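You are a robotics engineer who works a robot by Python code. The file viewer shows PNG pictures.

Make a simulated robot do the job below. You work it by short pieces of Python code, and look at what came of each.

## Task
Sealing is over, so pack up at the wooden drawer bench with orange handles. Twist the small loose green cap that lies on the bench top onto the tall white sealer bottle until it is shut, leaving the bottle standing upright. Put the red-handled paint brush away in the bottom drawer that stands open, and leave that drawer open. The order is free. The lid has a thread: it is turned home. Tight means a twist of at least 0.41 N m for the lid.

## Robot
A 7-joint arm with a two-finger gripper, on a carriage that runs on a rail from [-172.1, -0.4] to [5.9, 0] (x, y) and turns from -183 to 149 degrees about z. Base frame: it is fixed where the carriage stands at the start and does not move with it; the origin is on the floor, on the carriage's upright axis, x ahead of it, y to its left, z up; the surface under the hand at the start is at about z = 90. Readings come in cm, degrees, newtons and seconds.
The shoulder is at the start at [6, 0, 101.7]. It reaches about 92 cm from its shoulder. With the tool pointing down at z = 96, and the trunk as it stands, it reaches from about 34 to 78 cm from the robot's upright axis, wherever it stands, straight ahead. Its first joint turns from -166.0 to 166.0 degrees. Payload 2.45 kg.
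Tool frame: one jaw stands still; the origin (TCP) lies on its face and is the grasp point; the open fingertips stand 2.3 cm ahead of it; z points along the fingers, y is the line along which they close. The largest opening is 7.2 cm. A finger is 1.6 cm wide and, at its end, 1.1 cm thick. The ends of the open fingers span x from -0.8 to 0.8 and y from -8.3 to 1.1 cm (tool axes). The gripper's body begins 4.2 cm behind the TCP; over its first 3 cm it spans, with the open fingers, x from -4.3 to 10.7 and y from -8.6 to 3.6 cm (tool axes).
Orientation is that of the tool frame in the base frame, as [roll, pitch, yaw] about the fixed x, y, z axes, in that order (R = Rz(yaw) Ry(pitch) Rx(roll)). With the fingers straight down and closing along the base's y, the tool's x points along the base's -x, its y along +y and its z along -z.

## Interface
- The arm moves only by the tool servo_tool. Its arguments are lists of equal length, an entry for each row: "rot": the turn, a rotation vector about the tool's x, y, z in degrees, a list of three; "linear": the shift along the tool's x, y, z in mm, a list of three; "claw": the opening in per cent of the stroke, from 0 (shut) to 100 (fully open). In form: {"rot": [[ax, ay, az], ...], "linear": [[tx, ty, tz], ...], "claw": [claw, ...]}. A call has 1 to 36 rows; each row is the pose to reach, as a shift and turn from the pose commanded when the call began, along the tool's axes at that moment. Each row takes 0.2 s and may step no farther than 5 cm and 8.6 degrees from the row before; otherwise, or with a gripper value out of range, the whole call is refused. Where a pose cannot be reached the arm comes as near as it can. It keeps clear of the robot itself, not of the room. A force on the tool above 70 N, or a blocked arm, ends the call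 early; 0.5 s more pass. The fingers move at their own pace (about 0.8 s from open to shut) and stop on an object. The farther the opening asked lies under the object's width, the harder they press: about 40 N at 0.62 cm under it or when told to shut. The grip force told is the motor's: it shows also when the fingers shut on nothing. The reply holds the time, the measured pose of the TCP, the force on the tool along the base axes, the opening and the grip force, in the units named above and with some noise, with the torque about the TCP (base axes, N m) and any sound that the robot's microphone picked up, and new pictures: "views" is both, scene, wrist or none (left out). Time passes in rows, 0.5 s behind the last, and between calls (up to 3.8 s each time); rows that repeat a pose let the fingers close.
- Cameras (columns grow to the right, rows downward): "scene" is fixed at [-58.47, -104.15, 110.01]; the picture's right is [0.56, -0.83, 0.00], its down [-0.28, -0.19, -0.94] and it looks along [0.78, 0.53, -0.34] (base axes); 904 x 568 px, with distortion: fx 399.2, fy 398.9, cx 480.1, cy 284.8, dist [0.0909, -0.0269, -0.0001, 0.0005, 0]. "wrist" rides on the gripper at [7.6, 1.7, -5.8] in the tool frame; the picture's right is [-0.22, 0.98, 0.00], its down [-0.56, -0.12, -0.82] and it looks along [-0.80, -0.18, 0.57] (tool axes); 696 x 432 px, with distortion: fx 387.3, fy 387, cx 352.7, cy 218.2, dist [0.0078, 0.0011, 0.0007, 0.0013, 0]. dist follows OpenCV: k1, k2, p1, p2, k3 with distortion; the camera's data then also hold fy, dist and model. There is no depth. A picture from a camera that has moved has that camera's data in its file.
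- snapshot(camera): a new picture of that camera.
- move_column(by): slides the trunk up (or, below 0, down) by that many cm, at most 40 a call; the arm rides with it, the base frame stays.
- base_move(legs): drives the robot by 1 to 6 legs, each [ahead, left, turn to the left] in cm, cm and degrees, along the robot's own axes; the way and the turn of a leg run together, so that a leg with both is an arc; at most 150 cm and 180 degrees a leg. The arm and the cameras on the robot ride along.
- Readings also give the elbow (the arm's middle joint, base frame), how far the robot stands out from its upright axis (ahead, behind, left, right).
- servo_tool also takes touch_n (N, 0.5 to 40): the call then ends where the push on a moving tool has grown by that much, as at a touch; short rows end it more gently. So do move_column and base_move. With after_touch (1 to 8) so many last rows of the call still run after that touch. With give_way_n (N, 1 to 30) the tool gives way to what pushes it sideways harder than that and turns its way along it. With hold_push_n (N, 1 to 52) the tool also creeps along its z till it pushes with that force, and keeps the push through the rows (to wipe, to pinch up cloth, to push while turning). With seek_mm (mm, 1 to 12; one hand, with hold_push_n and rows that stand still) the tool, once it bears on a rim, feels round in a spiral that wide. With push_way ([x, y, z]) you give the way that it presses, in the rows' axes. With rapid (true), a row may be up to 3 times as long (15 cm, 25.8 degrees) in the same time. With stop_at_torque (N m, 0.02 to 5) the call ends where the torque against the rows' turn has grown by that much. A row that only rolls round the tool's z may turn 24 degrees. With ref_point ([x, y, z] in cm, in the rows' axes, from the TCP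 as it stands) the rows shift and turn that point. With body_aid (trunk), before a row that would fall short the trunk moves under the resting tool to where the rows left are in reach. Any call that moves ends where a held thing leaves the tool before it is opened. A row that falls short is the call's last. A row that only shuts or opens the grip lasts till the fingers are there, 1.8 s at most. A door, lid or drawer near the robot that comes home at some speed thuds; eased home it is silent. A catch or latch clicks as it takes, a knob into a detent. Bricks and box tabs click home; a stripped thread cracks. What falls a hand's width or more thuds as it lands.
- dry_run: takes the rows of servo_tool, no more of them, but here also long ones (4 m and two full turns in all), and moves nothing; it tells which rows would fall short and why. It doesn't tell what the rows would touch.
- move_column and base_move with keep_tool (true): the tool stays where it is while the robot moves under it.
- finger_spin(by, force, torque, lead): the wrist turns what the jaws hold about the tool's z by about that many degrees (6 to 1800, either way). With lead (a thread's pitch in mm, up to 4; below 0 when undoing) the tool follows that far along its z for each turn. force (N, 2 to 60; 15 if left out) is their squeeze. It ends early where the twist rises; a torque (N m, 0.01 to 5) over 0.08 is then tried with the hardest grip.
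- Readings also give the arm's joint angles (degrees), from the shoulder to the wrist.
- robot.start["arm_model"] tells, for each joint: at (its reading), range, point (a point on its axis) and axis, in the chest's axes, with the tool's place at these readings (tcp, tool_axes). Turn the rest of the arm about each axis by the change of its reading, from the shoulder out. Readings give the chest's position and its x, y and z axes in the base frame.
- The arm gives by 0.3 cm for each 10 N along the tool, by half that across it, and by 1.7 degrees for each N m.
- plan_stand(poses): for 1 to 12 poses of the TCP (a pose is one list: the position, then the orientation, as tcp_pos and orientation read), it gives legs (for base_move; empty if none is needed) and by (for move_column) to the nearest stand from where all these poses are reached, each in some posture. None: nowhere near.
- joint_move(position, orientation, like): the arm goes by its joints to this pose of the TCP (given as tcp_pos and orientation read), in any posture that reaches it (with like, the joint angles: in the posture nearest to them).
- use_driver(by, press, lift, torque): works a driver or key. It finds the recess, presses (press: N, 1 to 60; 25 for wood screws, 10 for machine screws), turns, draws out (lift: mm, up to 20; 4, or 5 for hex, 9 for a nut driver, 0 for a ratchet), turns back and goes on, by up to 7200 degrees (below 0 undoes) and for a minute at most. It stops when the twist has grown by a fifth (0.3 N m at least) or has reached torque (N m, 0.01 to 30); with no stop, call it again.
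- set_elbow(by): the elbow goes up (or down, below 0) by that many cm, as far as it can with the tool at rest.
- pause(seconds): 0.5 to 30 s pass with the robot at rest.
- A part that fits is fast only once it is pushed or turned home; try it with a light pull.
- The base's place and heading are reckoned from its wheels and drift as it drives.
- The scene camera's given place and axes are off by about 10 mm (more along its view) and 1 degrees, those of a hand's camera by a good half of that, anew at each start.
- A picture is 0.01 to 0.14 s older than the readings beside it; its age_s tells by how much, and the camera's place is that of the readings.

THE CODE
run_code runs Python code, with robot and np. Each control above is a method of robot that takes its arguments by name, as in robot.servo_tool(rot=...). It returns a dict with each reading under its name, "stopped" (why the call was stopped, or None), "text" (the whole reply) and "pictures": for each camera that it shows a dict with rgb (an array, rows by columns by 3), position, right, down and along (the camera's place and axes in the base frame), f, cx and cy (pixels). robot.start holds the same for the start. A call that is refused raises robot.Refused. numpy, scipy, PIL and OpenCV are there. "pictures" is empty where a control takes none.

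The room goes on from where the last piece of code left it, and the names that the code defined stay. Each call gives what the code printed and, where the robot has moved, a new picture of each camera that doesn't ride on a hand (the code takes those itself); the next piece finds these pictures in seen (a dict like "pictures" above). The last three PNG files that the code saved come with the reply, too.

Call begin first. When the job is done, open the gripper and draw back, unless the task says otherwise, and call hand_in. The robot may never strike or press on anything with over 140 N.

Request:
begin()

```text
The code runs in /workdir/runs/start0.
time: 0.0
tcp_pos: [42.79, -28.82, 125.57]
orientation: [-180.0, -0.1, 180.0]
ft_force: [-0.6, 0.1, 0.4]
moment: [0.0, 0.01, 0.01]
opening: 7.19
grip_force: 0.1
joint angles: [27.9, 15.6, -13.9, 74.6, -31.7, 109.8, -76.8]
elbow: [18.47, -7.78, 140.05]
trunk travel left (down, up): [-50.0, 9.0]
robot x, y, heading: [-0.16, 0.05, -0.3]
stands out: [48.6, 193.1, 21.8, 37.4]
chest position: [0.07, 0.04, 101.82]
chest axes: [[1.0, 0.0, 0.0], [0.0, 1.0, 0.0], [0.0, 0.0, 1.0]]
at 0 s; pictures: scene
```

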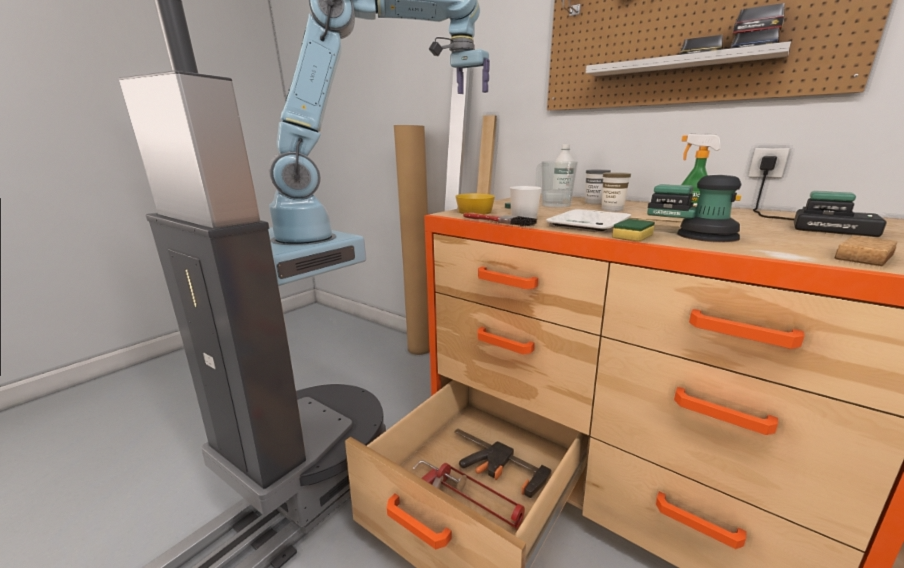

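```python
import numpy as np, cv2
from PIL import Image
print({k:(v if k!='pictures' else list(v.keys())) for k,v in robot.start.items() if k not in ('text',)})
r=robot.snapshot(camera='wrist')
print(r['text'])
w=r['pictures']['wrist']
print({k:v for k,v in w.items() if k!='rgb'})
Image.fromarray(w['rgb']).resize((1392,864),Image.LANCZOS).save('w.png')
s=robot.start['pictures']['scene']
print({k:v for k,v in s.items() if k!='rgb'})
Image.fromarray(s['rgb'][120:280,420:760]).resize((1360,640),Image.LANCZOS).save('s.png')
```

```text
{'stopped': None, 'time': 0.0, 'tcp_pos': [42.79, -28.82, 125.57], 'orientation': [-180.0, -0.1, 180.0], 'ft_force': [-0.6, 0.1, 0.4], 'moment': [0.0, 0.01, 0.01], 'opening': 7.19, 'grip_force': 0.1, 'joint angles': [27.9, 15.6, -13.9, 74.6, -31.7, 109.8, -76.8], 'elbow': [18.47, -7.78, 140.05], 'trunk travel left (down, up)': [-50.0, 9.0], 'robot x, y, heading': [-0.16, 0.05, -0.3], 'stands out': [48.6, 193.1, 21.8, 37.4], 'chest position': [0.07, 0.04, 101.82], 'chest axes': [[1.0, 0.0, 0.0], [0.0, 1.0, 0.0], [0.0, 0.0, 1.0]], 'pictures': ['scene', 'wrist'], 'arm_model': {'at': [27.92, 15.6, -13.94, 74.63, -31.68, 109.75, -76.76], 'range': [[-164.0, 164.0], [-84.0, 118.0], [-147.0, 147.0], [2.0, 147.0], [-164.0, 164.0], [-164.0, 164.0], [-172.0, 172.0]], 'point': [[6.0, 0.0, -16.84], [6.0, 0.0, 0.0], [8.89, -1.53, 11.73], [18.37, -7.6, 38.09], [26.31, -14.26, 41.95], [42.86, -28.82, 42.03], [42.86, -28.82, 35.03]], 'axis': [[0.0, 0.0, -1.0], [0.4682, 0.8836, 0.0], [0.2376, -0.1259, 0.9632], [0.6595, 0.7489, -0.0648], [0.7506, -0.6607, 0.0036], [0.8432, 0.1982, -0.4998], [0.0005, 0.0, -1.0]], 'slides': [False, False, False, False, False, False, False], 'tcp': [42.87, -28.82, 23.87], 'tool_axes': [[-1.0, 0.0002, -0.0005], [0.0002, 1.0, 0.0],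 [0.0005, 0.0, -1.0]]}}
taken
{'position': array([ 35.26, -27.09, 131.41]), 'right': array([ 2.190e-01,  9.757e-01, -5.000e-04]), 'down': array([ 0.561 , -0.1255,  0.8183]), 'along': array([ 0.7984, -0.1796, -0.5748]), 'f': 387.3, 'cx': 352.7, 'cy': 218.2, 'fy': 387.0, 'dist': array([0.0078, 0.0011, 0.0007, 0.0013, 0.    ]), 'model': 'radial', 'age_s': 0.045}
{'position': array([ -58.47, -104.15,  110.01]), 'right': array([ 0.5642, -0.8257,  0.    ]), 'down': array([-0.281 , -0.192 , -0.9403]), 'along': array([ 0.7764,  0.5305, -0.3403]), 'f': 399.2, 'cx': 480.1, 'cy': 284.8, 'fy': 398.9, 'dist': array([ 0.0909, -0.0269, -0.0001,  0.0005,  0.    ]), 'model': 'radial', 'age_s': 0.085}
at 0 s; pictures: w.png, s.png
```

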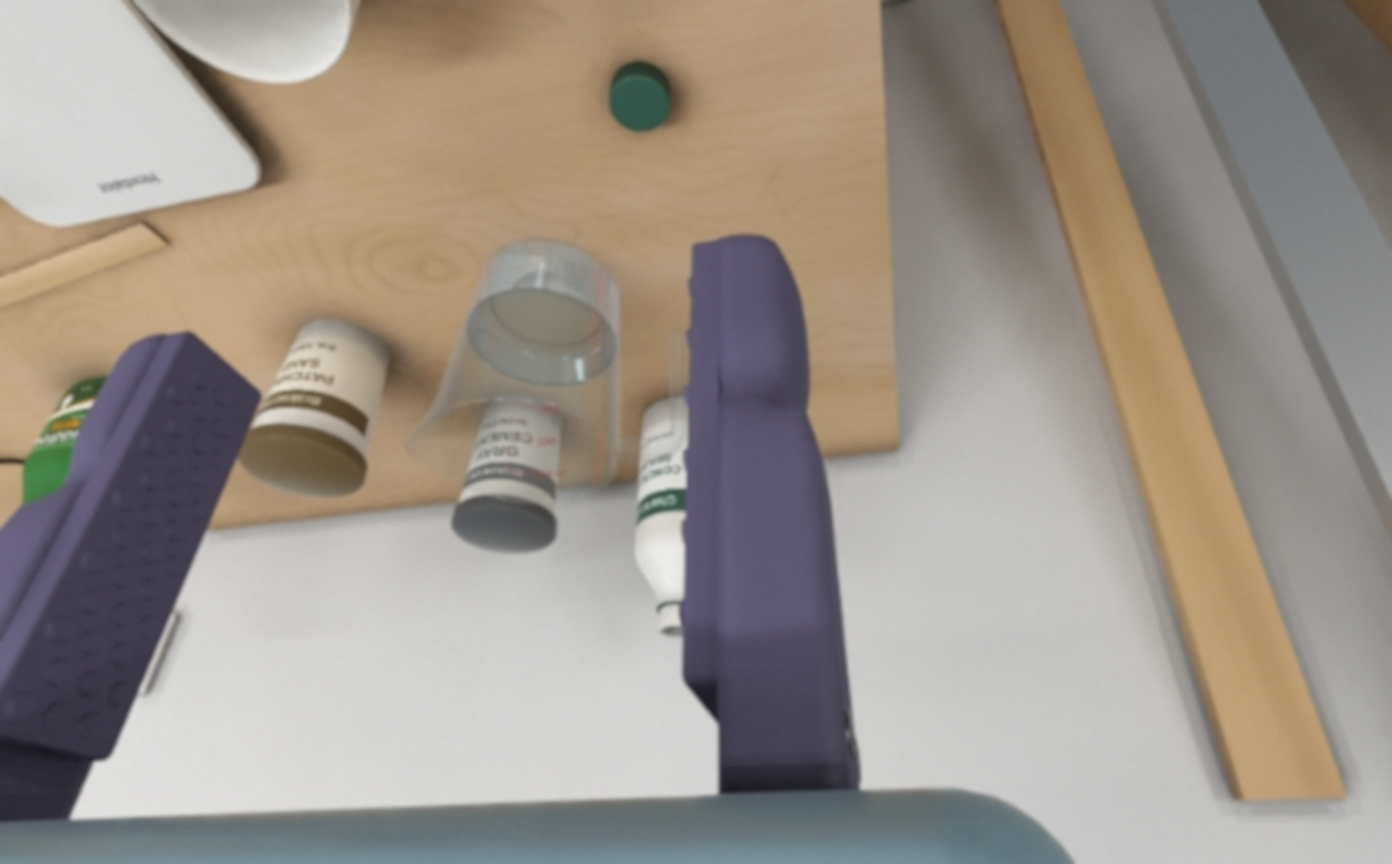

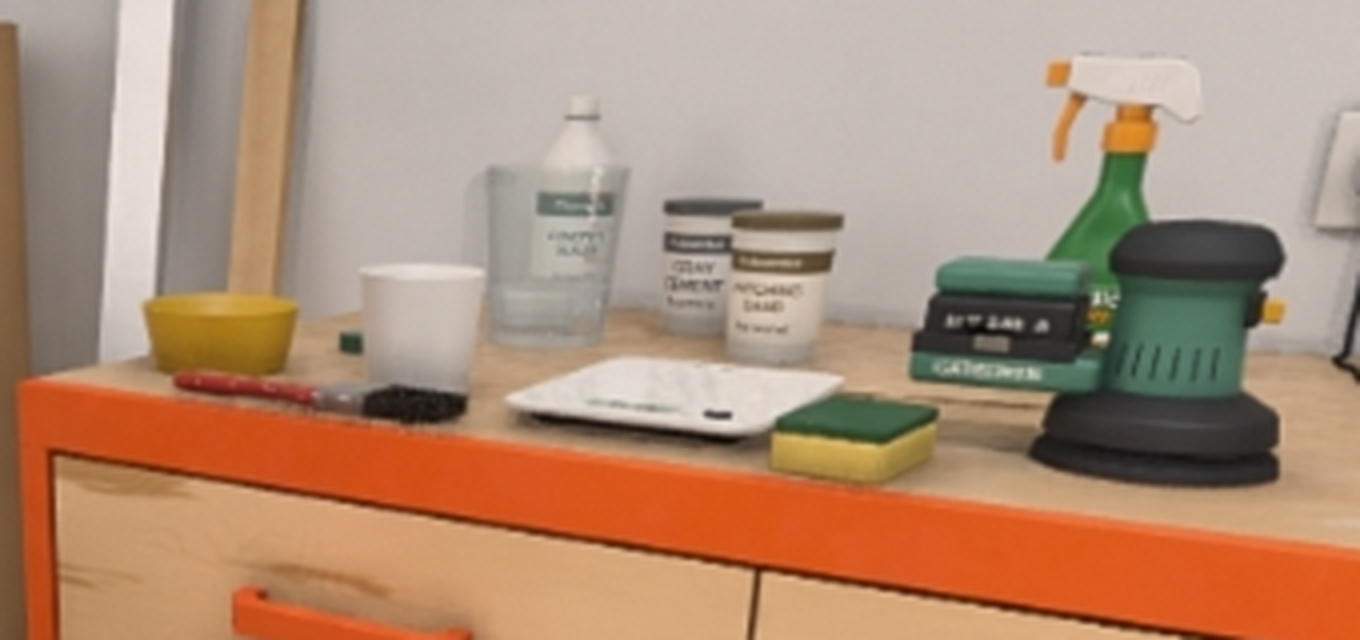

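```python
from scipy.spatial.transform import Rotation as Rot
def Rof(o): return Rot.from_euler('xyz',o,degrees=True).as_matrix()
def eul(R): return Rot.from_matrix(R).as_euler('xyz',degrees=True)
def Kd(c): return np.array([[c['f'],0,c['cx']],[0,c.get('fy',c['f']),c['cy']],[0,0,1]]), np.array(c['dist'],float)
def ray(c,u,v):
    K,d=Kd(c)
    p=cv2.undistortPoints(np.array([[[u,v]]],float),K,d)[0,0]
    D=p[0]*np.array(c['right'])+p[1]*np.array(c['down'])+np.array(c['along'])
    return np.array(c['position'],float),D/np.linalg.norm(D)
def onz(c,u,v,z):
    o,D=ray(c,u,v); return o+D*(z-o[2])/D[2]
def proj(c,P):
    K,d=Kd(c); P=np.atleast_2d(np.array(P,float))-np.array(c['position'])
    Q=np.stack([P@np.array(c['right']),P@np.array(c['down']),P@np.array(c['along'])],1)
    return cv2.projectPoints(Q,np.zeros(3),np.zeros(3),K,d)[0][:,0]
def tri(obs):
    A=np.zeros((3,3));b=np.zeros(3);rs=[ray(*o) for o in obs]
    for o,D in rs:
        M=np.eye(3)-np.outer(D,D);A+=M;b+=M@o
    P=np.linalg.solve(A,b)
    return P,[round(float(np.linalg.norm(np.cross(P-o,D))),2) for o,D in rs]
np.set_printoptions(precision=2,suppress=True)
s0=s;w0=w
print('cap',tri([(s0,420+351/4,120+335/4),(w0,320,51)]))
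print('bottle top',tri([(s0,420+584/4,120+98/4),(w0,336,314)]))
print('bench corner back',onz(w0,449,223,90), onz(w0,441,0,90), onz(w0,110,264,90))
print('bench front corner',onz(s0,425,216,90), onz(s0,904,277,90))
print('brush',onz(s0,420+175/4,120+381/4,91),onz(s0,420+465/4,120+405/4,91))
print('bowl',onz(s0,420+222/4,120+368/4,90),'cup',onz(s0,420+420/4,120+390/4,90))
```

```text
cap (array([ 58.73, -35.87,  90.15]), [0.56, 0.56])
bottle top (array([ 89.93, -41.61, 108.63]), [0.89, 0.89])
bench corner back [ 98.29 -22.61  90.  ] [ 56.56 -22.6   90.  ] [ 98.27 -96.83  90.  ]
bench front corner [ 25.14 -28.39  90.  ] [  24.76 -122.05   90.  ]
brush [ 27.77 -39.9   91.  ] [ 31.05 -59.86  91.  ]
bowl [ 38.62 -36.16  90.  ] cup [ 38.89 -52.52  90.  ]
at 0 s; pictures: none, as the robot has not moved
```

```python
state={'last':robot.start,'claw':100}
def upd(r):
    state['last']=r; return r
def cur():
    r=state['last']; return np.array(r['tcp_pos'],float),Rof(r['orientation'])
def brief(r):
    print('t',r['time'],'pos',r['tcp_pos'],'ori',r['orientation'],'F',r['ft_force'],'M',r['moment'],'open',r['opening'],r['grip_force'],'q',r['joint angles'],'stop',r['stopped'])
def rows_to(p,R,step=3.0,astep=6.0,p0=None,R0=None,nmin=1):
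    if p0 is None: p0,R0=cur()
    d=R0.T@(np.array(p,float)-p0); rv=Rot.from_matrix(R0.T@R).as_rotvec(degrees=True)
    n=int(max(nmin,np.ceil(np.linalg.norm(d)/step),np.ceil(np.linalg.norm(rv)/astep)))
    return [(rv*(i+1)/n).tolist() for i in range(n)],[(d*10*(i+1)/n).tolist() for i in range(n)]
def go(p,R=None,claw=None,step=3.0,astep=6.0,hold=1,dry=False,verbose=True,**kw):
    if R is None: R=cur()[1]
    if claw is None: claw=state['claw']
    rot,lin=rows_to(p,R,step,astep)
    rot+= [rot[-1]]*hold; lin+=[lin[-1]]*hold
    if dry:
        r=robot.dry_run(rot=rot[:36],linear=lin[:36],claw=[claw]*len(rot[:36])); print(r['text']); return r
    assert len(rot)<=36,len(rot)
    r=upd(robot.servo_tool(rot=rot,linear=lin,claw=[claw]*len(rot),**kw)); state['claw']=claw
    if verbose: brief(r)
    return r
pics={}
def snap(name,cam='wrist',scale=2,save=True):
    r=robot.snapshot(camera=cam); c=r['pictures'][cam]; pics[name]=c
    if save:
        im=Image.fromarray(c['rgb']); im.resize((im.width*scale,im.height*scale),Image.LANCZOS).save(name+'.png')
    return c
def crop(c,box,scale,name):
    x0,y0,x1,y1=box
    Image.fromarray(c['rgb'][y0:y1,x0:x1]).resize(((x1-x0)*scale,(y1-y0)*scale),Image.BICUBIC).save(name+'.png')
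def Rz(a): return Rot.from_euler('z',a,degrees=True).as_matrix()
def Ry(a): return Rot.from_euler('y',a,degrees=True).as_matrix()
def Rx(a): return Rot.from_euler('x',a,degrees=True).as_matrix()
RD=np.array([[-1,0,0],[0,1,0],[0,0,-1.]])
print(Ry(30)@RD)
go([40,-40,125],Ry(30)@RD,dry=True)
go([62,-36,128],Ry(15)@RD,dry=True)
print(robot.plan_stand(poses=[[89,-41,109,180,0,180]])['text'])
```

```text
[[-0.87  0.   -0.5 ]
 [ 0.    1.    0.  ]
 [ 0.5   0.   -0.87]]
every row is in reach
would fall short: row 4, 5, 6, 7, 8 (row 4: joint 6 at its end (1 is at the shoulder); short by 1.2 cm and 1.0 degrees; no clear posture reaches the last pose from here; with body_aid the robot looks for a place from which the rows are in reach)
legs: None
by: None
at 0 s; pictures: scene
```

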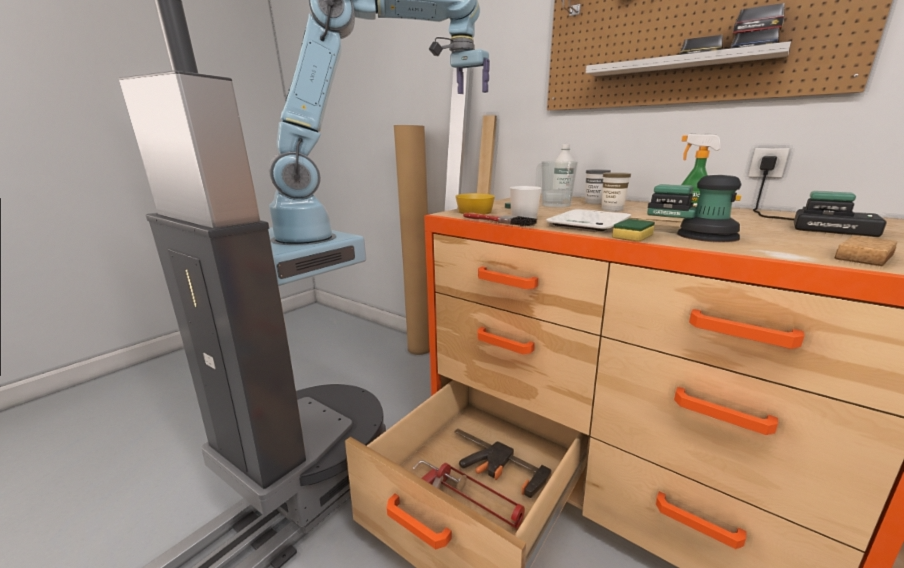

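```python
go([36,-42,124],Ry(25)@RD); snap('a1')
go([54,-46,124],RD); snap('a2')
go([58,-24,124],Rz(-15)@RD); snap('a3')
```

```text
t 1.7 pos [35.98, -42.01, 123.85] ori [179.9, -24.9, 179.9] F [0.8, -0.1, -0.9] M [-0.01, -0.03, -0.02] open 7.19 0.1 q [37.9, 32.4, -21.1, 54.6, -63.2, 138.9, -112.3] stop None
t 2.8 pos [44.64, -43.83, 123.93] ori [-179.7, -13.0, -180.0] F [0.5, 0.9, -0.5] M [0.0, 0.01, -0.01] open 7.19 0.1 q [41.1, 46.8, -21.0, 24.2, -69.4, 163.8, -128.9] stop None
t 4.9 pos [57.79, -23.98, 124.03] ori [179.9, -0.3, 165.1] F [-0.3, 0.7, 0.3] M [-0.02, -0.03, -0.03] open 7.19 0.0 q [20.5, 34.3, -10.2, 46.2, -37.8, 124.6, -56.6] stop None
at 5 s; pictures: scene, a1.png, a2.png, a3.png
```

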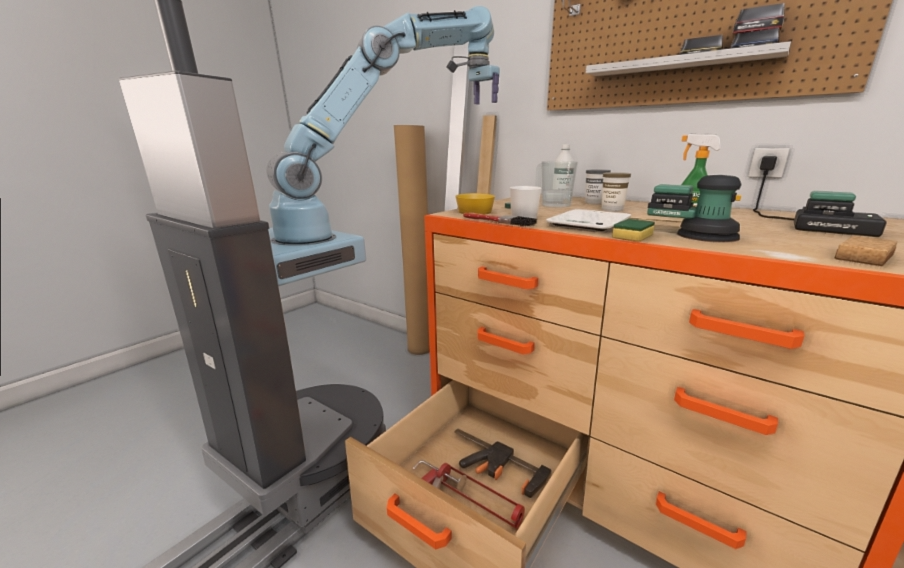

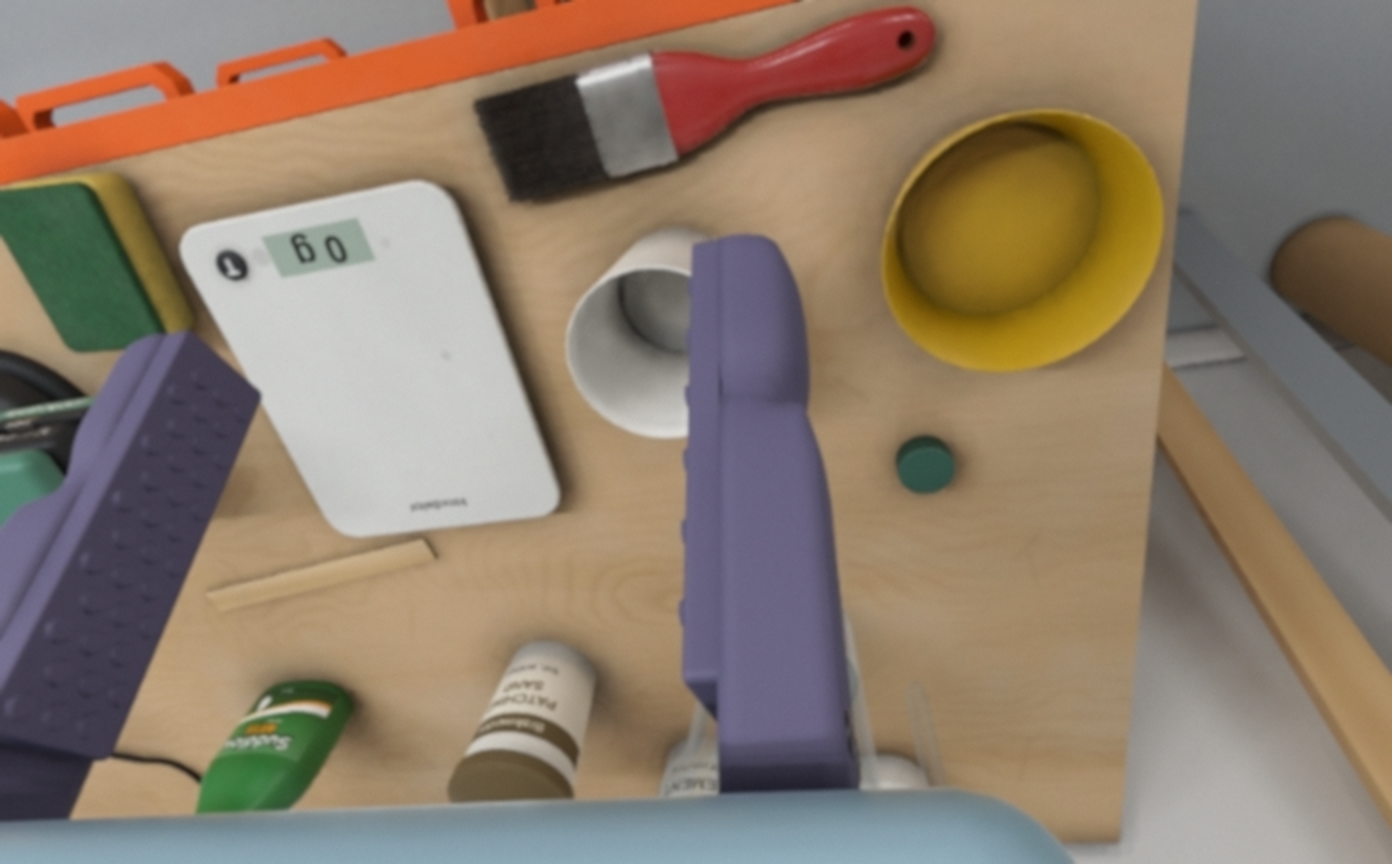

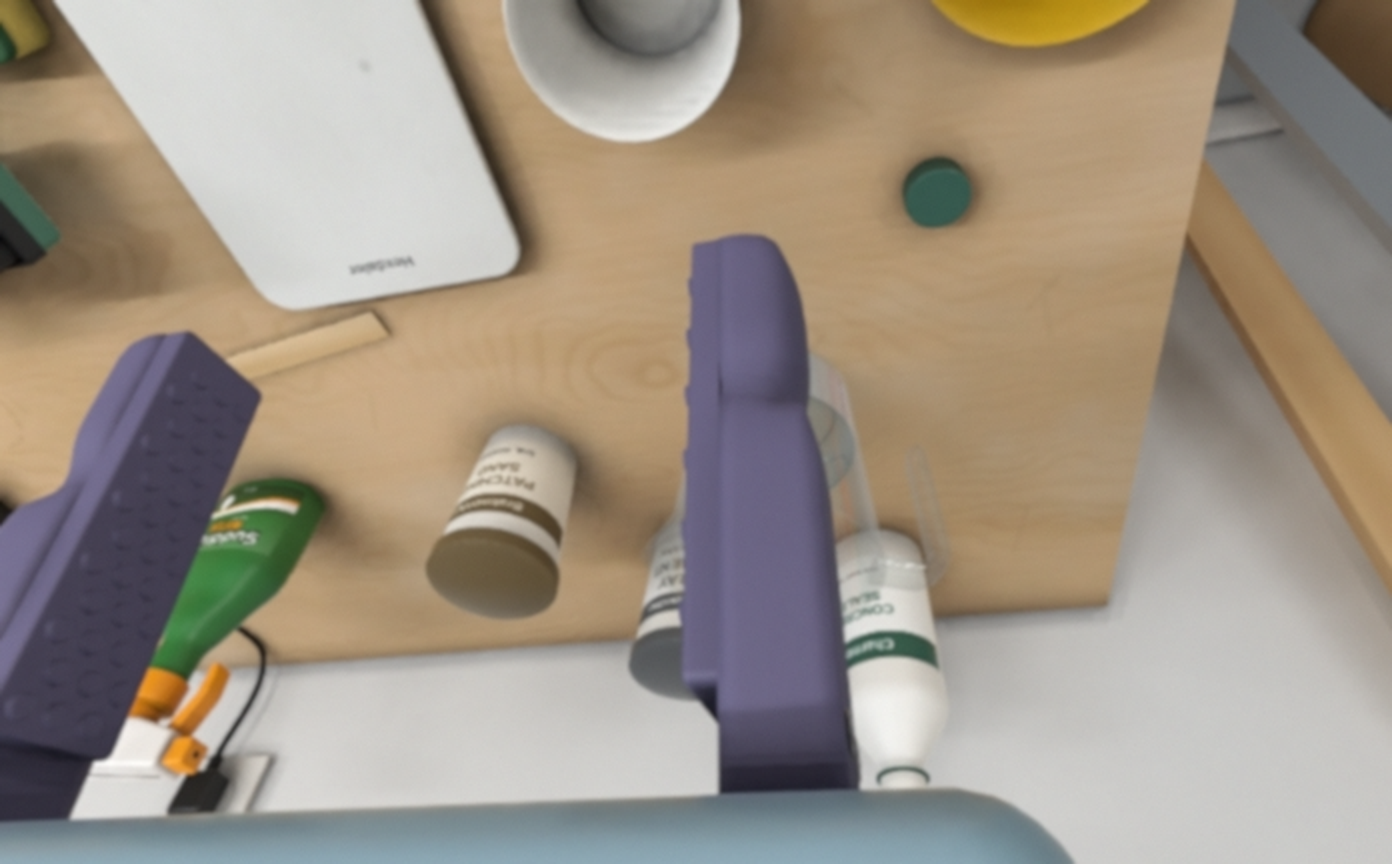

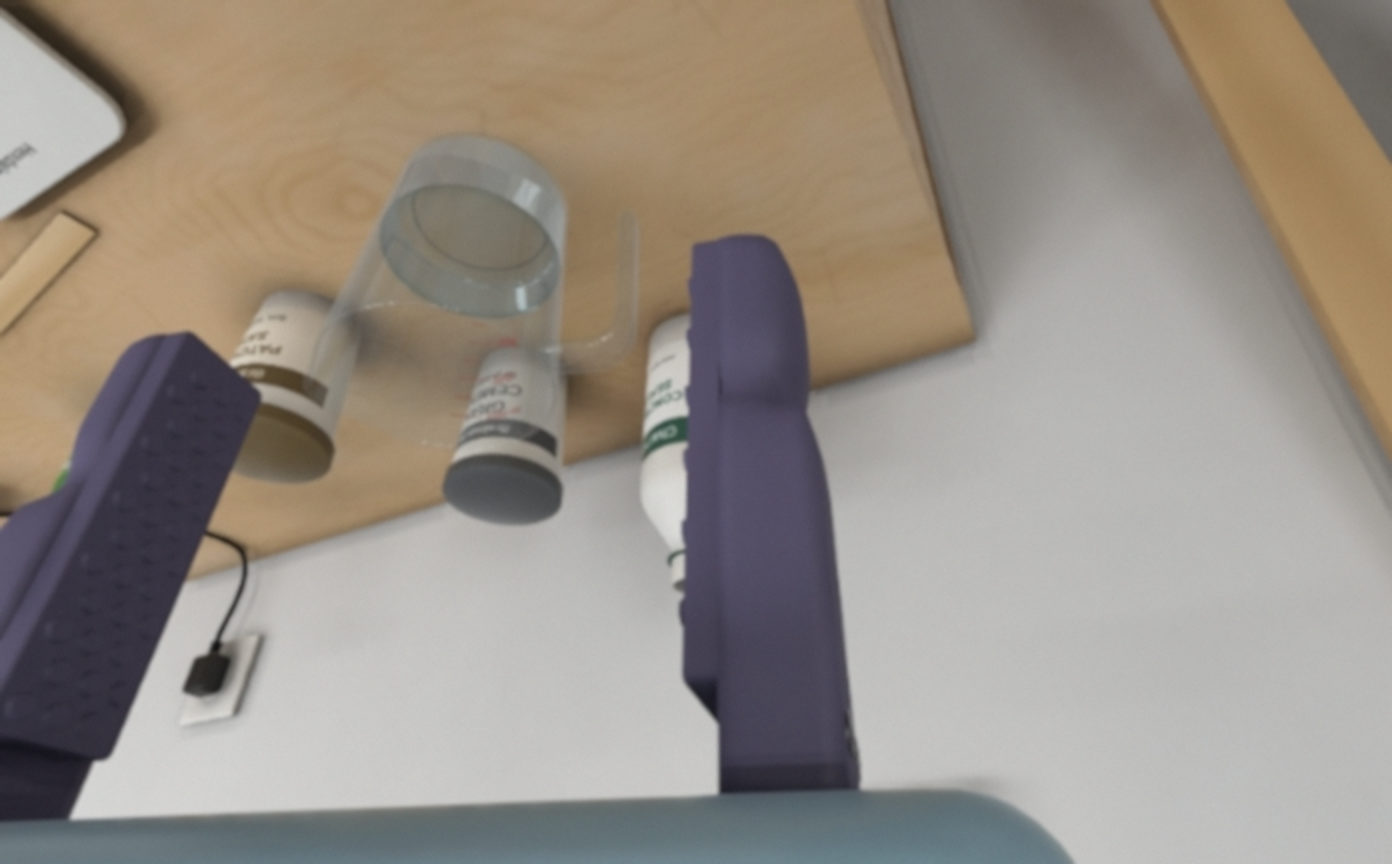

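```python
a1,a2,a3=pics['a1'],pics['a2'],pics['a3']
def T(*o): 
    P,e=tri([(c,u/2-.25,v/2-.25) for c,u,v in o]); return np.round(P,2),e
print('cap top',T((w0,640,103),(a1,925,469),(a2,937,197)))
print('bench back corner',T((w0,898,447),(a1,1120,840),(a2,1108,603),(a3,973,340)))
print('stick corner',T((w0,169,245),(a1,437,560),(a2,390,335),(a3,98,231)))
print('sand lid',T((w0,303,460),(a2,493,572),(a3,278,444)))
print('cement lid',T((w0,504,522),(a3,503,490)))
print('jug water',T((w0,541,335),(a3,470,250)))
print('jug handle low',T((w0,679,332),(a1,917,688),(a2,916,450),(a3,629,212)))
print('jug handle top',T((a2,938,578),(a3,625,358)))
print('bottle ring',T((w0,672,612),(a2,903,778),(a3,688,560)))
am=robot.start['arm_model']
Q0=np.array(am['at']);PT=np.array(am['point']);AX=np.array(am['axis']);AX/=np.linalg.norm(AX,axis=1)[:,None];RNG=np.array(am['range'])
def fk_local(q):
    R=np.eye(3);t=np.zeros(3);pts=[];axs=[]
    for i in range(7):
        pts.append(R@PT[i]+t);axs.append(R@AX[i])
        Ri=Rot.from_rotvec(AX[i]*np.radians(q[i]-Q0[i])).as_matrix()
        t=R@(PT[i]-Ri@PT[i])+t;R=R@Ri
    return R@np.array(am['tcp'])+t,R@np.array(am['tool_axes']).T,np.array(pts),np.array(axs)
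def chest(r=None):
    r=r or state['last']; return np.array(r['chest position']),np.array(r['chest axes']).T
def fk(q,ch=None):
    cp,cR=ch or chest(); p,R,pts,axs=fk_local(q); return cR@p+cp,cR@R,pts@cR.T+cp,axs@cR.T
p,R,pts,axs=fk(state['last']['joint angles']);print(p,eul(R),pts,axs)
print(np.linalg.norm(np.diff(pts,axis=0),axis=1))
print(fk_local(np.zeros(7)))
print(state['last']['text'])
```

```text
cap top (array([ 58.47, -36.08,  91.91]), [0.28, 0.33, 0.09])
bench back corner (array([ 98.67, -22.62,  90.32]), [0.44, 0.46, 0.08, 0.06])
stick corner (array([ 62.48, -70.84,  90.16]), [0.24, 0.41, 0.15, 0.17])
sand lid (array([ 76.41, -67.18,  99.26]), [0.32, 0.2, 0.16])
cement lid (array([ 87.67, -56.35,  99.9 ]), [0.13, 0.13])
jug water (array([ 72.29, -47.35,  94.13]), [0.0, 0.0])
jug handle low (array([ 74.86, -37.92,  93.77]), [0.26, 0.58, 0.14, 0.36])
jug handle top (array([ 76.16, -38.25, 103.19]), [0.09, 0.09])
bottle ring (array([ 89.19, -41.63, 108.5 ]), [0.22, 0.13, 0.14])
[ 57.87 -24.01 124.25] [179.96  -0.23 165.03] [[  6.03  -0.    84.84]
 [  6.03   0.   101.68]
 [ 12.45  -2.4  111.74]
 [ 30.12  -9.73 133.09]
 [ 38.75 -13.87 138.62]
 [ 57.94 -24.04 142.41]
 [ 57.91 -24.03 135.41]] [[ 0.   -0.   -1.  ]
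 [ 0.35  0.94 -0.  ]
 [ 0.53 -0.2   0.83]
 [ 0.48  0.87 -0.1 ]
 [ 0.87 -0.46  0.17]
 [ 0.82  0.27 -0.5 ]
 [-0.    0.   -1.  ]]
[16.84 12.18 28.66 11.06 22.04  7.  ]
(array([ 5.99, -0.  , 91.16]), array([[ 1.,  0.,  0.],
       [-0.,  1.,  0.],
       [-0., -0.,  1.]]), array([[  6.  ,   0.  , -16.84],
       [  6.  ,   0.  ,   0.  ],
       [  6.  ,   0.  ,  12.18],
       [  9.83,  -0.  ,  40.58],
       [  5.99,  -0.  ,  50.96],
       [  5.99,   0.  ,  73.  ],
       [  5.99,  -0.  ,  80.  ]]), array([[ 0.  ,  0.  , -1.  ],
       [-0.  ,  1.  ,  0.  ],
       [-0.  , -0.  ,  1.  ],
       [ 0.  ,  1.  , -0.  ],
       [ 0.  , -0.  ,  1.  ],
       [ 0.  ,  0.87,  0.5 ],
       [ 0.  ,  0.  ,  1.  ]]))
time: 4.9
tcp_pos: [57.79, -23.98, 124.03]
orientation: [179.9, -0.3, 165.1]
ft_force: [-0.3, 0.7, 0.3]
moment: [-0.02, -0.03, -0.03]
opening: 7.19
grip_force: 0.0
joint angles: [20.5, 34.3, -10.2, 46.2, -37.8, 124.6, -56.6]
elbow: [30.09, -9.4, 132.68]
joints allow a turn about the tool's z of: [280.0, -120.0]
trunk travel left (down, up): [-50.0, 9.0]
robot x, y, heading: [-0.16, 0.05, -0.3]
stands out: [63.9, 193.1, 21.8, 32.5]
chest position: [0.03, 0.0, 101.68]
chest axes: [[1.0, 0.0, 0.0001], [0.0, 1.0, -0.0002], [-0.0001, 0.0002, 1.0]]
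at 5 s; pictures: none, as the robot has not moved
```

```python
def TS(*o):
    P,e=tri([(c,u,v) if c is s0 else (c,u/2-.25,v/2-.25) for c,u,v in o]); return np.round(P,2),e
print('plank top',TS((s0,490,115),(w0,1290,797)))
print('tube top',TS((s0,409,125),(a1,1345,272)))
for (u,v) in [(451,380),(346,440),(524,543),(581,438)]:
    for z in (30,35,40): print((u,v),z,onz(s0,u,v,z))
def Rside(yaw,down):
    # tool z toward heading yaw, tilted 'down' degrees below level, camera on top
    return Rz(yaw)@Ry(-(90-down))@RD
print(Rside(0,0))
for dn in (0,10,20,30,40):
    o=eul(Rside(-26,dn))
    print(dn,robot.plan_stand(poses=[[89.7,-40.6,109.5]+o.tolist(),[89.7,-40.6,114]+o.tolist()])['text'].replace('\n',' '))
```

```text
plank top (array([103.24,   0.65, 119.96]), [0.52, 0.52])
tube top (array([ 36.5 , -22.72, 112.6 ]), [6.62, 6.62])
(451, 380) 30 [ 36.48 -26.79  30.  ]
(451, 380) 35 [ 30.55 -31.63  35.  ]
(451, 380) 40 [ 24.62 -36.46  40.  ]
(346, 440) 30 [ -3.09 -20.65  30.  ]
(346, 440) 35 [ -6.55 -25.87  35.  ]
(346, 440) 40 [-10.01 -31.09  40.  ]
(524, 543) 30 [ -1.67 -76.42  30.  ]
(524, 543) 35 [ -5.22 -78.15  35.  ]
(524, 543) 40 [ -8.77 -79.88  40.  ]
(581, 438) 30 [ 34.8  -75.03  30.  ]
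(581, 438) 35 [ 28.97 -76.85  35.  ]
(581, 438) 40 [ 23.14 -78.67  40.  ]
[[-0.  0.  1.]
 [ 0.  1.  0.]
 [-1.  0. -0.]]
solution.py:74: UserWarning: Gimbal lock detected. Setting third angle to zero since it is not possible to uniquely determine all angles.
0 legs: None by: None
10 legs: None by: None
20 legs: None by: None
30 legs: None by: None
40 legs: None by: None
at 5 s; pictures: scene
```

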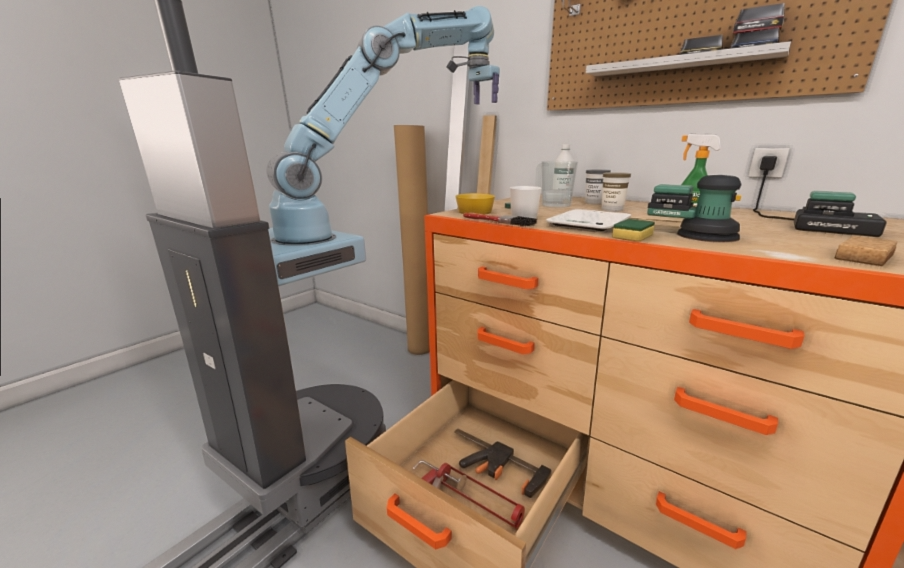

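```python
import warnings; warnings.filterwarnings('ignore')
u=np.array([np.cos(np.radians(-26)),np.sin(np.radians(-26)),0])
for back in (0,2,4,6,8,12):
  for dn in (5,25):
    o=eul(Rside(-26,dn)); p=np.array([89.7,-40.6,109.5])-back*u
    print(back,dn,robot.plan_stand(poses=[p.tolist()+o.tolist()])['text'].replace('\n',' '))
from scipy.optimize import least_squares
def ik(p,R,q0,ch=None,wq=0.002):
    q0=np.clip(np.array(q0,float),RNG[:,0]+.5,RNG[:,1]-.5)
    def f(q):
        pp,RR,_,_=fk(q,ch)
        return np.r_[pp-p,Rot.from_matrix(RR@R.T).as_rotvec(degrees=True)*0.3,(q-q0)*wq]
    s=least_squares(f,q0,bounds=(RNG[:,0],RNG[:,1]))
    return s.x,np.linalg.norm(s.fun[:3]),np.linalg.norm(s.fun[3:6])/0.3
for z in (101.7,110.7):
  for dn in (5,15,25,35):
    print(z,dn,ik(np.array([89.7,-40.6,109.5]),Rside(-26,dn),[0,60,0,40,0,20,0],(np.array([5.9,0,z]),Rz(-26))))
```

```text
0 5 legs: None by: None
0 25 legs: None by: None
2 5 legs: [[5.67, 0.01, 0.0]] by: 0.0
2 25 legs: None by: None
4 5 legs: [[5.67, 0.01, 0.0]] by: 0.0
4 25 legs: [[5.67, 0.01, 0.0]] by: 0.0
6 5 legs: [[5.67, 0.01, 0.0]] by: 0.0
6 25 legs: [[5.67, 0.01, 0.0]] by: 0.0
8 5 legs: [[5.67, 0.01, 0.0]] by: 0.0
8 25 legs: [[5.67, 0.01, 0.0]] by: 0.0
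12 5 legs: [[5.67, 0.01, 0.0]] by: 0.0
12 25 legs: [[5.67, 0.01, 0.0]] by: 0.0
101.7 5 (array([ -0.08,  60.5 ,   0.33,  49.13,   5.32, -16.91,   2.95]), np.float64(0.0006986319581796052), np.float64(0.003101639775011358))
101.7 15 (array([-0.38, 60.48, -0.53, 43.6 , -0.04,  1.06, -0.01]), np.float64(0.00037160586657438804), np.float64(0.0017510882487335325))
101.7 25 (array([-0.53, 63.49, -1.33, 31.89, -4.06, 22.7 , -6.25]), np.float64(0.00047887840134971054), np.float64(0.001385661192904639))
101.7 35 (array([ -0.66,  70.74,  -4.86,  12.19,  -7.14,  46.95, -12.83]), np.float64(0.6797891803326074), np.float64(1.7557608093530606))
110.7 5 (array([  0.64,  66.6 ,   2.15,  52.16,   7.94, -27.52,   4.16]), np.float64(0.0008138452609029251), np.float64(0.003683367465667891))
110.7 15 (array([ -0.3 ,  65.36,  -0.26,  49.12,   3.5 , -10.95,   2.27]), np.float64(0.0005716356272557015), np.float64(0.0027702651680392306))
110.7 25 (array([-0.35, 66.13, -0.48, 42.03, -1.62,  7.91, -1.87]), np.float64(0.00017288341686129673), np.float64(0.0010588415915613778))
110.7 35 (array([-0.66, 70.89, -2.26, 26.68, -5.31, 31.8 , -8.88]), np.float64(0.0013963609310326066), np.float64(0.00420130166961571))
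at 5 s; pictures: scene
```

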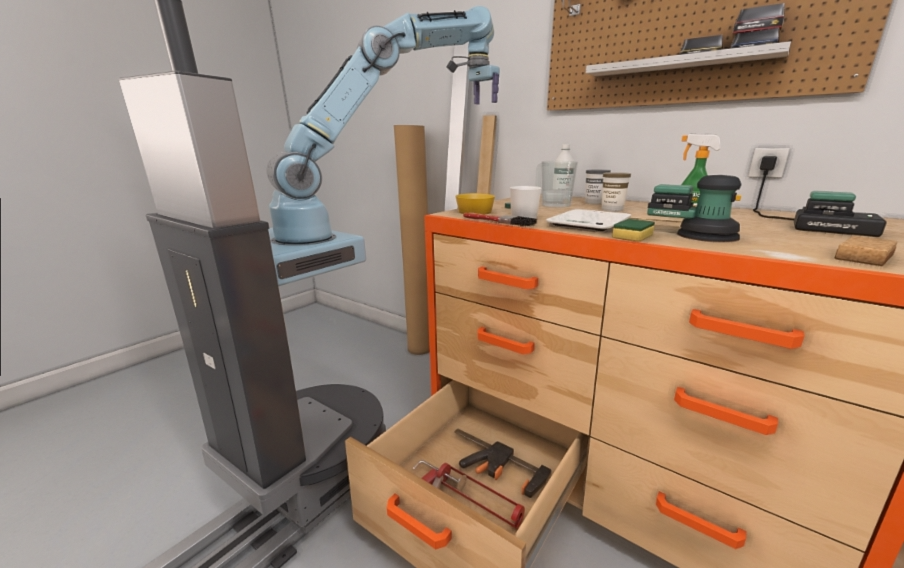

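```python
go([45,-30,122],RD)
r=upd(robot.move_column(by=7)); brief(r)
r=upd(robot.base_move(legs=[[5.8,0,0]])); print(r['text'])
```

```text
t 6.4 pos [45.05, -30.0, 122.1] ori [-179.9, 0.3, 179.9] F [0.2, -0.2, 0.4] M [0.03, 0.01, -0.01] open 7.19 0.0 q [31.3, 18.7, -8.8, 75.9, -29.2, 103.0, -71.9] stop None
t 7.8 pos [45.15, -29.94, 128.93] ori [-179.8, 0.2, 179.8] F [0.8, 0.5, -0.1] M [-0.02, 0.0, -0.01] open 7.19 0.1 q [31.3, 18.7, -8.8, 76.2, -29.2, 102.6, -71.6] stop None
time: 9.2
tcp_pos: [50.79, -29.99, 128.92]
orientation: [-179.8, 0.2, 179.8]
ft_force: [-0.4, 0.2, 0.2]
moment: [0.02, -0.02, -0.01]
opening: 7.19
grip_force: 0.0
joint angles: [31.3, 18.7, -8.8, 76.1, -29.2, 102.7, -71.7]
elbow: [25.46, -9.14, 145.88]
trunk travel left (down, up): [-57.0, 2.0]
robot x, y, heading: [5.51, 0.07, 0.1]
stands out: [51.0, 198.7, 21.9, 38.5]
chest position: [5.62, -0.25, 108.76]
chest axes: [[1.0, 0.0, 0.0002], [0.0, 1.0, 0.0], [-0.0002, 0.0, 1.0]]
at 9 s; pictures: scene
```

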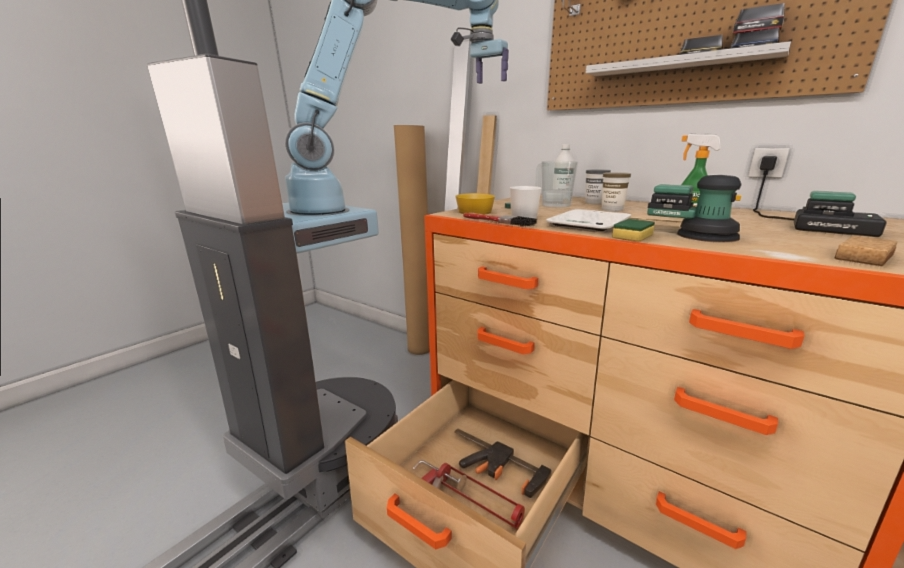

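```python
for i in range(4):
    r=robot.snapshot(camera='wrist'); c=r['pictures']['wrist']; print(c['position'],np.round(c['along'],4).tolist(),np.round(c['right'],4).tolist(),list(r.keys()) if i==0 else '')
for i in range(4):
    r=robot.pause(seconds=0.5); brief(r)
```

```text
[ 43.03 -28.06 134.78] [0.8005, -0.1846, -0.5702] [0.2214, 0.9752, -0.0049] ['stopped', 'text', 'taken', 'pictures']
[ 43.03 -28.06 134.78] [0.8005, -0.1846, -0.5702] [0.2214, 0.9752, -0.0049] 
[ 43.03 -28.06 134.78] [0.8005, -0.1846, -0.5702] [0.2214, 0.9752, -0.0049] 
[ 43.03 -28.06 134.78] [0.8005, -0.1846, -0.5702] [0.2214, 0.9752, -0.0049] 
t 9.7 pos [50.73, -29.9, 128.87] ori [-179.8, 0.2, 179.8] F [0.1, 0.2, -0.7] M [0.01, -0.02, 0.03] open 7.19 0.1 q [31.3, 18.7, -8.8, 76.1, -29.2, 102.7, -71.7] stop None
t 10.2 pos [50.73, -29.9, 128.87] ori [-179.8, 0.2, 179.8] F [0.7, -0.6, 0.2] M [0.0, -0.03, -0.02] open 7.19 0.1 q [31.3, 18.7, -8.8, 76.1, -29.2, 102.7, -71.7] stop None
t 10.7 pos [50.73, -29.9, 128.87] ori [-179.8, 0.2, 179.8] F [0.2, 0.1, -0.6] M [-0.02, -0.03, 0.0] open 7.19 0.0 q [31.3, 18.7, -8.8, 76.1, -29.2, 102.7, -71.7] stop None
t 11.2 pos [50.73, -29.9, 128.87] ori [-179.8, 0.2, 179.8] F [-0.6, -0.9, -0.3] M [0.02, 0.0, 0.02] open 7.19 0.0 q [31.3, 18.7, -8.8, 76.1, -29.2, 102.7, -71.7] stop None
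at 11 s; pictures: scene
```

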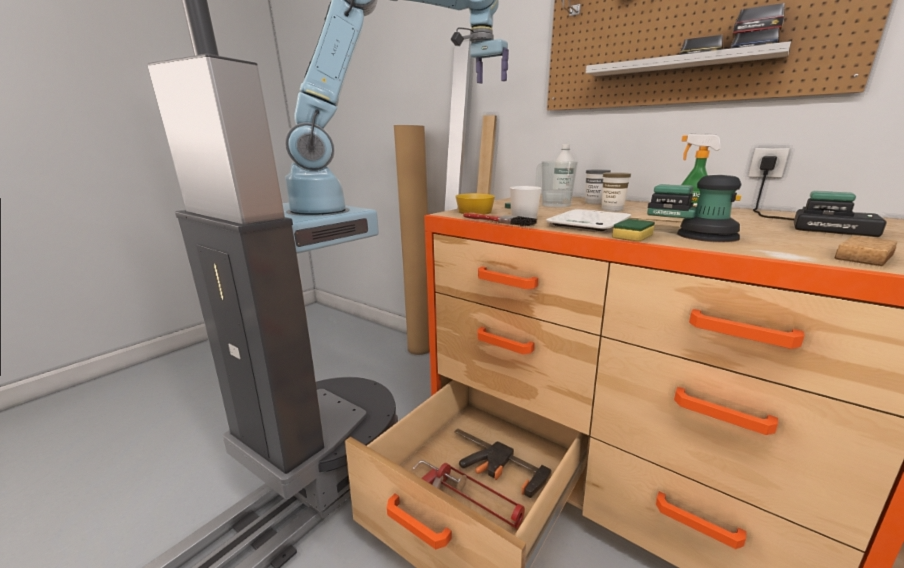

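```python
c=robot.snapshot(camera='wrist')['pictures']['wrist']
upd(r); p,R=cur()
CR0=R.T@np.stack([c['right'],c['down'],c['along']],1); CP0=R.T@(c['position']-p)
print(CR0,CP0)
U,_,Vt=np.linalg.svd(CR0);CR0=U@Vt
def viewpose(P,R,u,v,d):
    D=np.array([(u-352.7)/387.3,(v-218.2)/387,1]);D/=np.linalg.norm(D)
    cam=np.array(P)-R@CR0@D*d
    return cam-R@CP0
capP=np.array([58.5,-36,92])
views=[(0,0,0,450,60,30),(0,25,0,230,120,28),(0,30,0,520,250,32),(35,20,0,220,100,28),(65,20,0,480,120,30),(30,10,15,500,60,30),(-30,25,0,240,150,28),(-60,20,0,480,130,28),(-90,25,0,230,150,28),(-120,25,0,480,160,28),(-150,25,0,230,160,28),(-180,30,0,250,230,28),(-180,10,0,480,60,28)]
VP=[]
q=state['last']['joint angles']
for yaw,pit,rol,u,v,d in views:
    R=Rz(yaw)@Ry(pit)@Rx(rol)@RD;p=viewpose(capP,R,u,v,d);VP.append((p,R))
    q,e1,e2=ik(p,R,q)
    print(yaw,pit,p,np.round(q),round(e1,2),round(e2,2))
```

```text
[[-0.22 -0.56 -0.8 ]
 [ 0.98 -0.13 -0.18]
 [-0.   -0.82  0.57]] [ 7.49  1.67 -6.03]
0 0 [ 49.07 -40.92 110.52] [ 42.  33.  -8.  86. -15.  72. -71.] 0.0 0.0
0 25 [ 57.46 -25.89 108.21] [ 19.  41. -12.  79. -35. 100. -59.] 0.0 0.0
0 30 [ 45.54 -44.54 109.61] [ 36.  44. -18.  72. -43. 102. -80.] 0.0 0.0
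35 20 [ 51.65 -28.15 108.31] [ 25.  29.  -5.  98. -38.  73. -75.] 0.0 0.0
65 20 [ 61.64 -44.76 111.01] [  36.   49.   -1.   56.  -44.   86. -121.] 0.0 0.01
30 10 [ 58.76 -50.2  108.48] [  44.   71.  -10.   12.  -52.  141. -131.] 1.31 4.15
-30 25 [ 60.84 -25.86 107.77] [  8.  52. -42.  68. -13. 118. -57.] 0.0 0.01
-60 20 [ 49.94 -33.51 108.94] [ 12.  47. -55.  85.   1. 107. -46.] 0.0 0.0
-90 25 [ 69.04 -33.14 107.54] [ 23.  68. -52.  36.  11. 138. -10.] 0.0 0.01
-120 25 [ 56.73 -27.13 108.74] [ -3.  59. -80.  94.  30. 124.  -9.] 0.0 0.0
-150 25 [ 66.84 -43.51 107.29] [ 21.  74. -83.  51.  55. 124.  38.] 0.0 0.0
-180 30 [ 65.39 -46.22 106.16] [ 16.  77. -91.  66.  72. 112.  62.] 0.0 0.0
-180 10 [ 63.95 -29.48 109.69] [ -7.  71. -95.  82.  43. 117.  65.] 0.0 0.0
at 11 s; pictures: none, as the robot has not moved
```

```python
def snap(name,cam='wrist',scale=2,save=True):
    r=robot.snapshot(camera=cam); c=r['pictures'][cam]; pics[name]=c
    if cam=='wrist':
        Rc=np.stack([c['right'],c['down'],c['along']],1); U,_,Vt=np.linalg.svd(Rc@CR0.T); Rt=U@Vt
        c['Rt']=Rt; c['pt']=c['position']-Rt@CP0
    if save:
        im=Image.fromarray(c['rgb']); im.resize((im.width*scale,im.height*scale),Image.LANCZOS).save(name+'.png')
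    return c
views=[(0,0,0,450,60,30),(0,25,0,230,120,28),(0,30,0,520,250,32),(35,20,0,220,100,28),(60,15,0,480,120,30),(20,10,8,480,60,30),(-30,25,0,240,150,28),(-60,20,0,480,130,28),(-90,20,0,230,150,28),(-120,20,0,480,160,28),(-150,15,0,230,120,28),(-170,10,0,480,60,28)]
names=[]
for i,(yaw,pit,rol,u,v,d) in enumerate(views):
    R=Rz(yaw)@Ry(pit)@Rx(rol)@RD
    while True:
        p=viewpose(capP,R,u,v,d)
        if p[2]>=(113 if p[0]>55 else 109): break
        d+=0.5
    r=go(p,R,hold=2)
    if r['stopped']: break
    snap('c%d'%i,save=False); names.append('c%d'%i)
def sheet(ns,name,cols=3):
    ims=[pics[n]['rgb'] for n in ns]
    while len(ims)%cols: ims.append(np.zeros_like(ims[0]))
    Image.fromarray(np.vstack([np.hstack(ims[i:i+cols]) for i in range(0,len(ims),cols)])).save(name+'.png')
sheet(names[:6],'sh1');sheet(names[6:],'sh2')
```

```text
t 13.3 pos [49.03, -40.92, 110.64] ori [-179.9, 0.1, 180.0] F [0.3, 0.5, 0.6] M [-0.03, -0.04, -0.01] open 7.19 0.0 q [41.6, 33.0, -9.3, 85.8, -14.3, 72.6, -72.3] stop None
t 15.3 pos [56.41, -23.57, 113.03] ori [179.9, -25.0, -180.0] F [-0.9, 0.1, -0.2] M [0.0, 0.03, -0.02] open 7.19 0.1 q [17.1, 35.7, -11.8, 79.5, -38.1, 106.2, -60.7] stop None
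t 17.4 pos [45.64, -44.54, 109.6] ori [180.0, -29.9, 180.0] F [0.4, 0.1, 0.8] M [-0.01, 0.01, 0.0] open 7.19 0.0 q [37.1, 44.8, -16.8, 70.5, -43.4, 103.2, -80.7] stop None
t 19.6 pos [51.14, -28.05, 109.15] ori [179.6, -20.2, -144.6] F [0.5, 1.2, -0.3] M [-0.01, -0.01, 0.03] open 7.19 0.1 q [24.9, 28.4, -5.3, 98.5, -38.3, 74.7, -76.6] stop None
t 21.7 pos [59.77, -48.04, 113.61] ori [-179.9, -14.8, -120.2] F [-0.2, 0.6, -0.5] M [0.01, 0.0, -0.03] open 7.19 0.1 q [40.6, 51.9, -1.5, 44.2, -43.1, 97.3, -129.2] stop None
t 23.8 pos [54.94, -47.81, 112.04] ori [172.2, -9.9, -160.2] F [0.3, -0.5, 0.0] M [-0.02, 0.03, 0.0] open 7.19 0.0 q [43.7, 55.0, -7.9, 40.3, -39.7, 118.2, -107.8] stop None
t 26.3 pos [60.59, -22.83, 112.94] ori [-179.9, -25.2, 150.1] F [0.8, -1.2, -0.7] M [0.01, 0.0, -0.01] open 7.19 0.1 q [16.8, 42.7, -16.8, 67.4, -30.1, 119.2, -43.5] stop None
t 28.0 pos [49.82, -33.44, 109.44] ori [-179.9, -19.8, 120.1] F [0.0, 0.3, -0.8] M [-0.03, 0.0, 0.0] open 7.19 0.1 q [27.2, 37.9, -25.9, 84.5, -11.2, 98.0, -27.2] stop None
t 30.7 pos [72.28, -29.56, 112.98] ori [-179.7, -20.1, 89.7] F [0.3, -0.6, -0.8] M [0.01, 0.01, 0.02] open 7.19 0.0 q [28.3, 68.6, -25.2, 11.6, -16.1, 144.9, 4.2] stop None
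t 33.1 pos [57.78, -23.01, 113.25] ori [179.7, -20.4, 60.3] F [-0.1, -0.2, 0.1] M [0.01, 0.01, -0.02] open 7.19 0.0 q [9.1, 30.4, -35.8, 93.7, 15.8, 83.7, 37.1] stop None
t 35.7 pos [69.32, -42.48, 113.21] ori [-180.0, -15.1, 32.1] F [-0.7, -0.8, -0.4] M [-0.02, 0.01, -0.01] open 7.19 0.1 q [35.3, 67.8, -44.2, 14.6, 14.5, 121.2, 63.2] stop None
t 37.9 pos [64.1, -27.75, 113.54] ori [179.9, -9.9, 10.0] F [0.1, -0.4, -0.8] M [-0.01, 0.04, 0.0] open 7.19 0.0 q [0.8, 42.7, -52.2, 79.4, 19.5, 83.1, 88.5] stop None
at 38 s; pictures: scene
```

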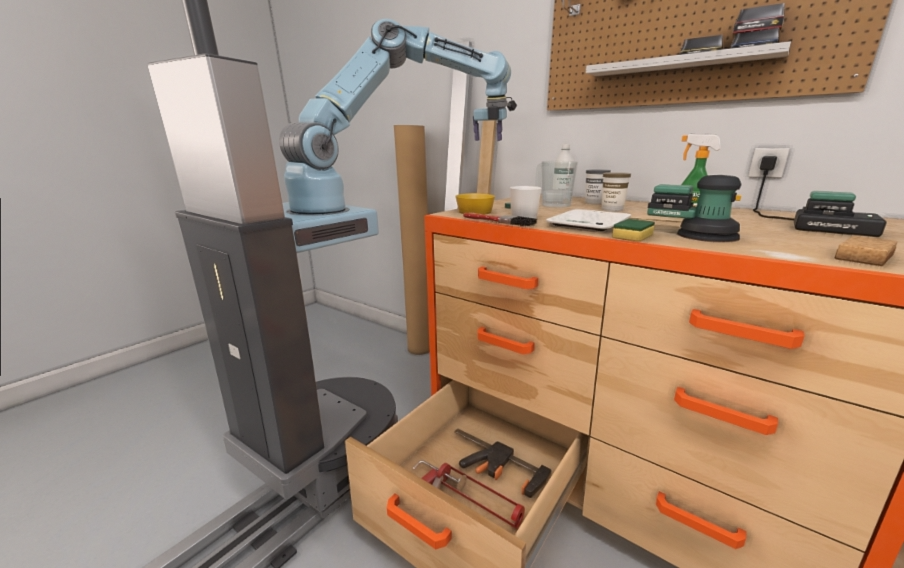

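```python
sheet(names[:6],'sh1b');sheet(names[6:],'sh2b')
import os; print(os.listdir('.'))
```

```text
['a1.png', 'sh1b.png', 'now.json', '.link', 'a3.png', 'a2.png', 'sh2b.png', '.new', '.mark', 's.png', 'sh1.png', 'w.png', '.shown', 'printed.txt', 'pics', 'sh2.png']
at 38 s; pictures: none, as the robot has not moved
```

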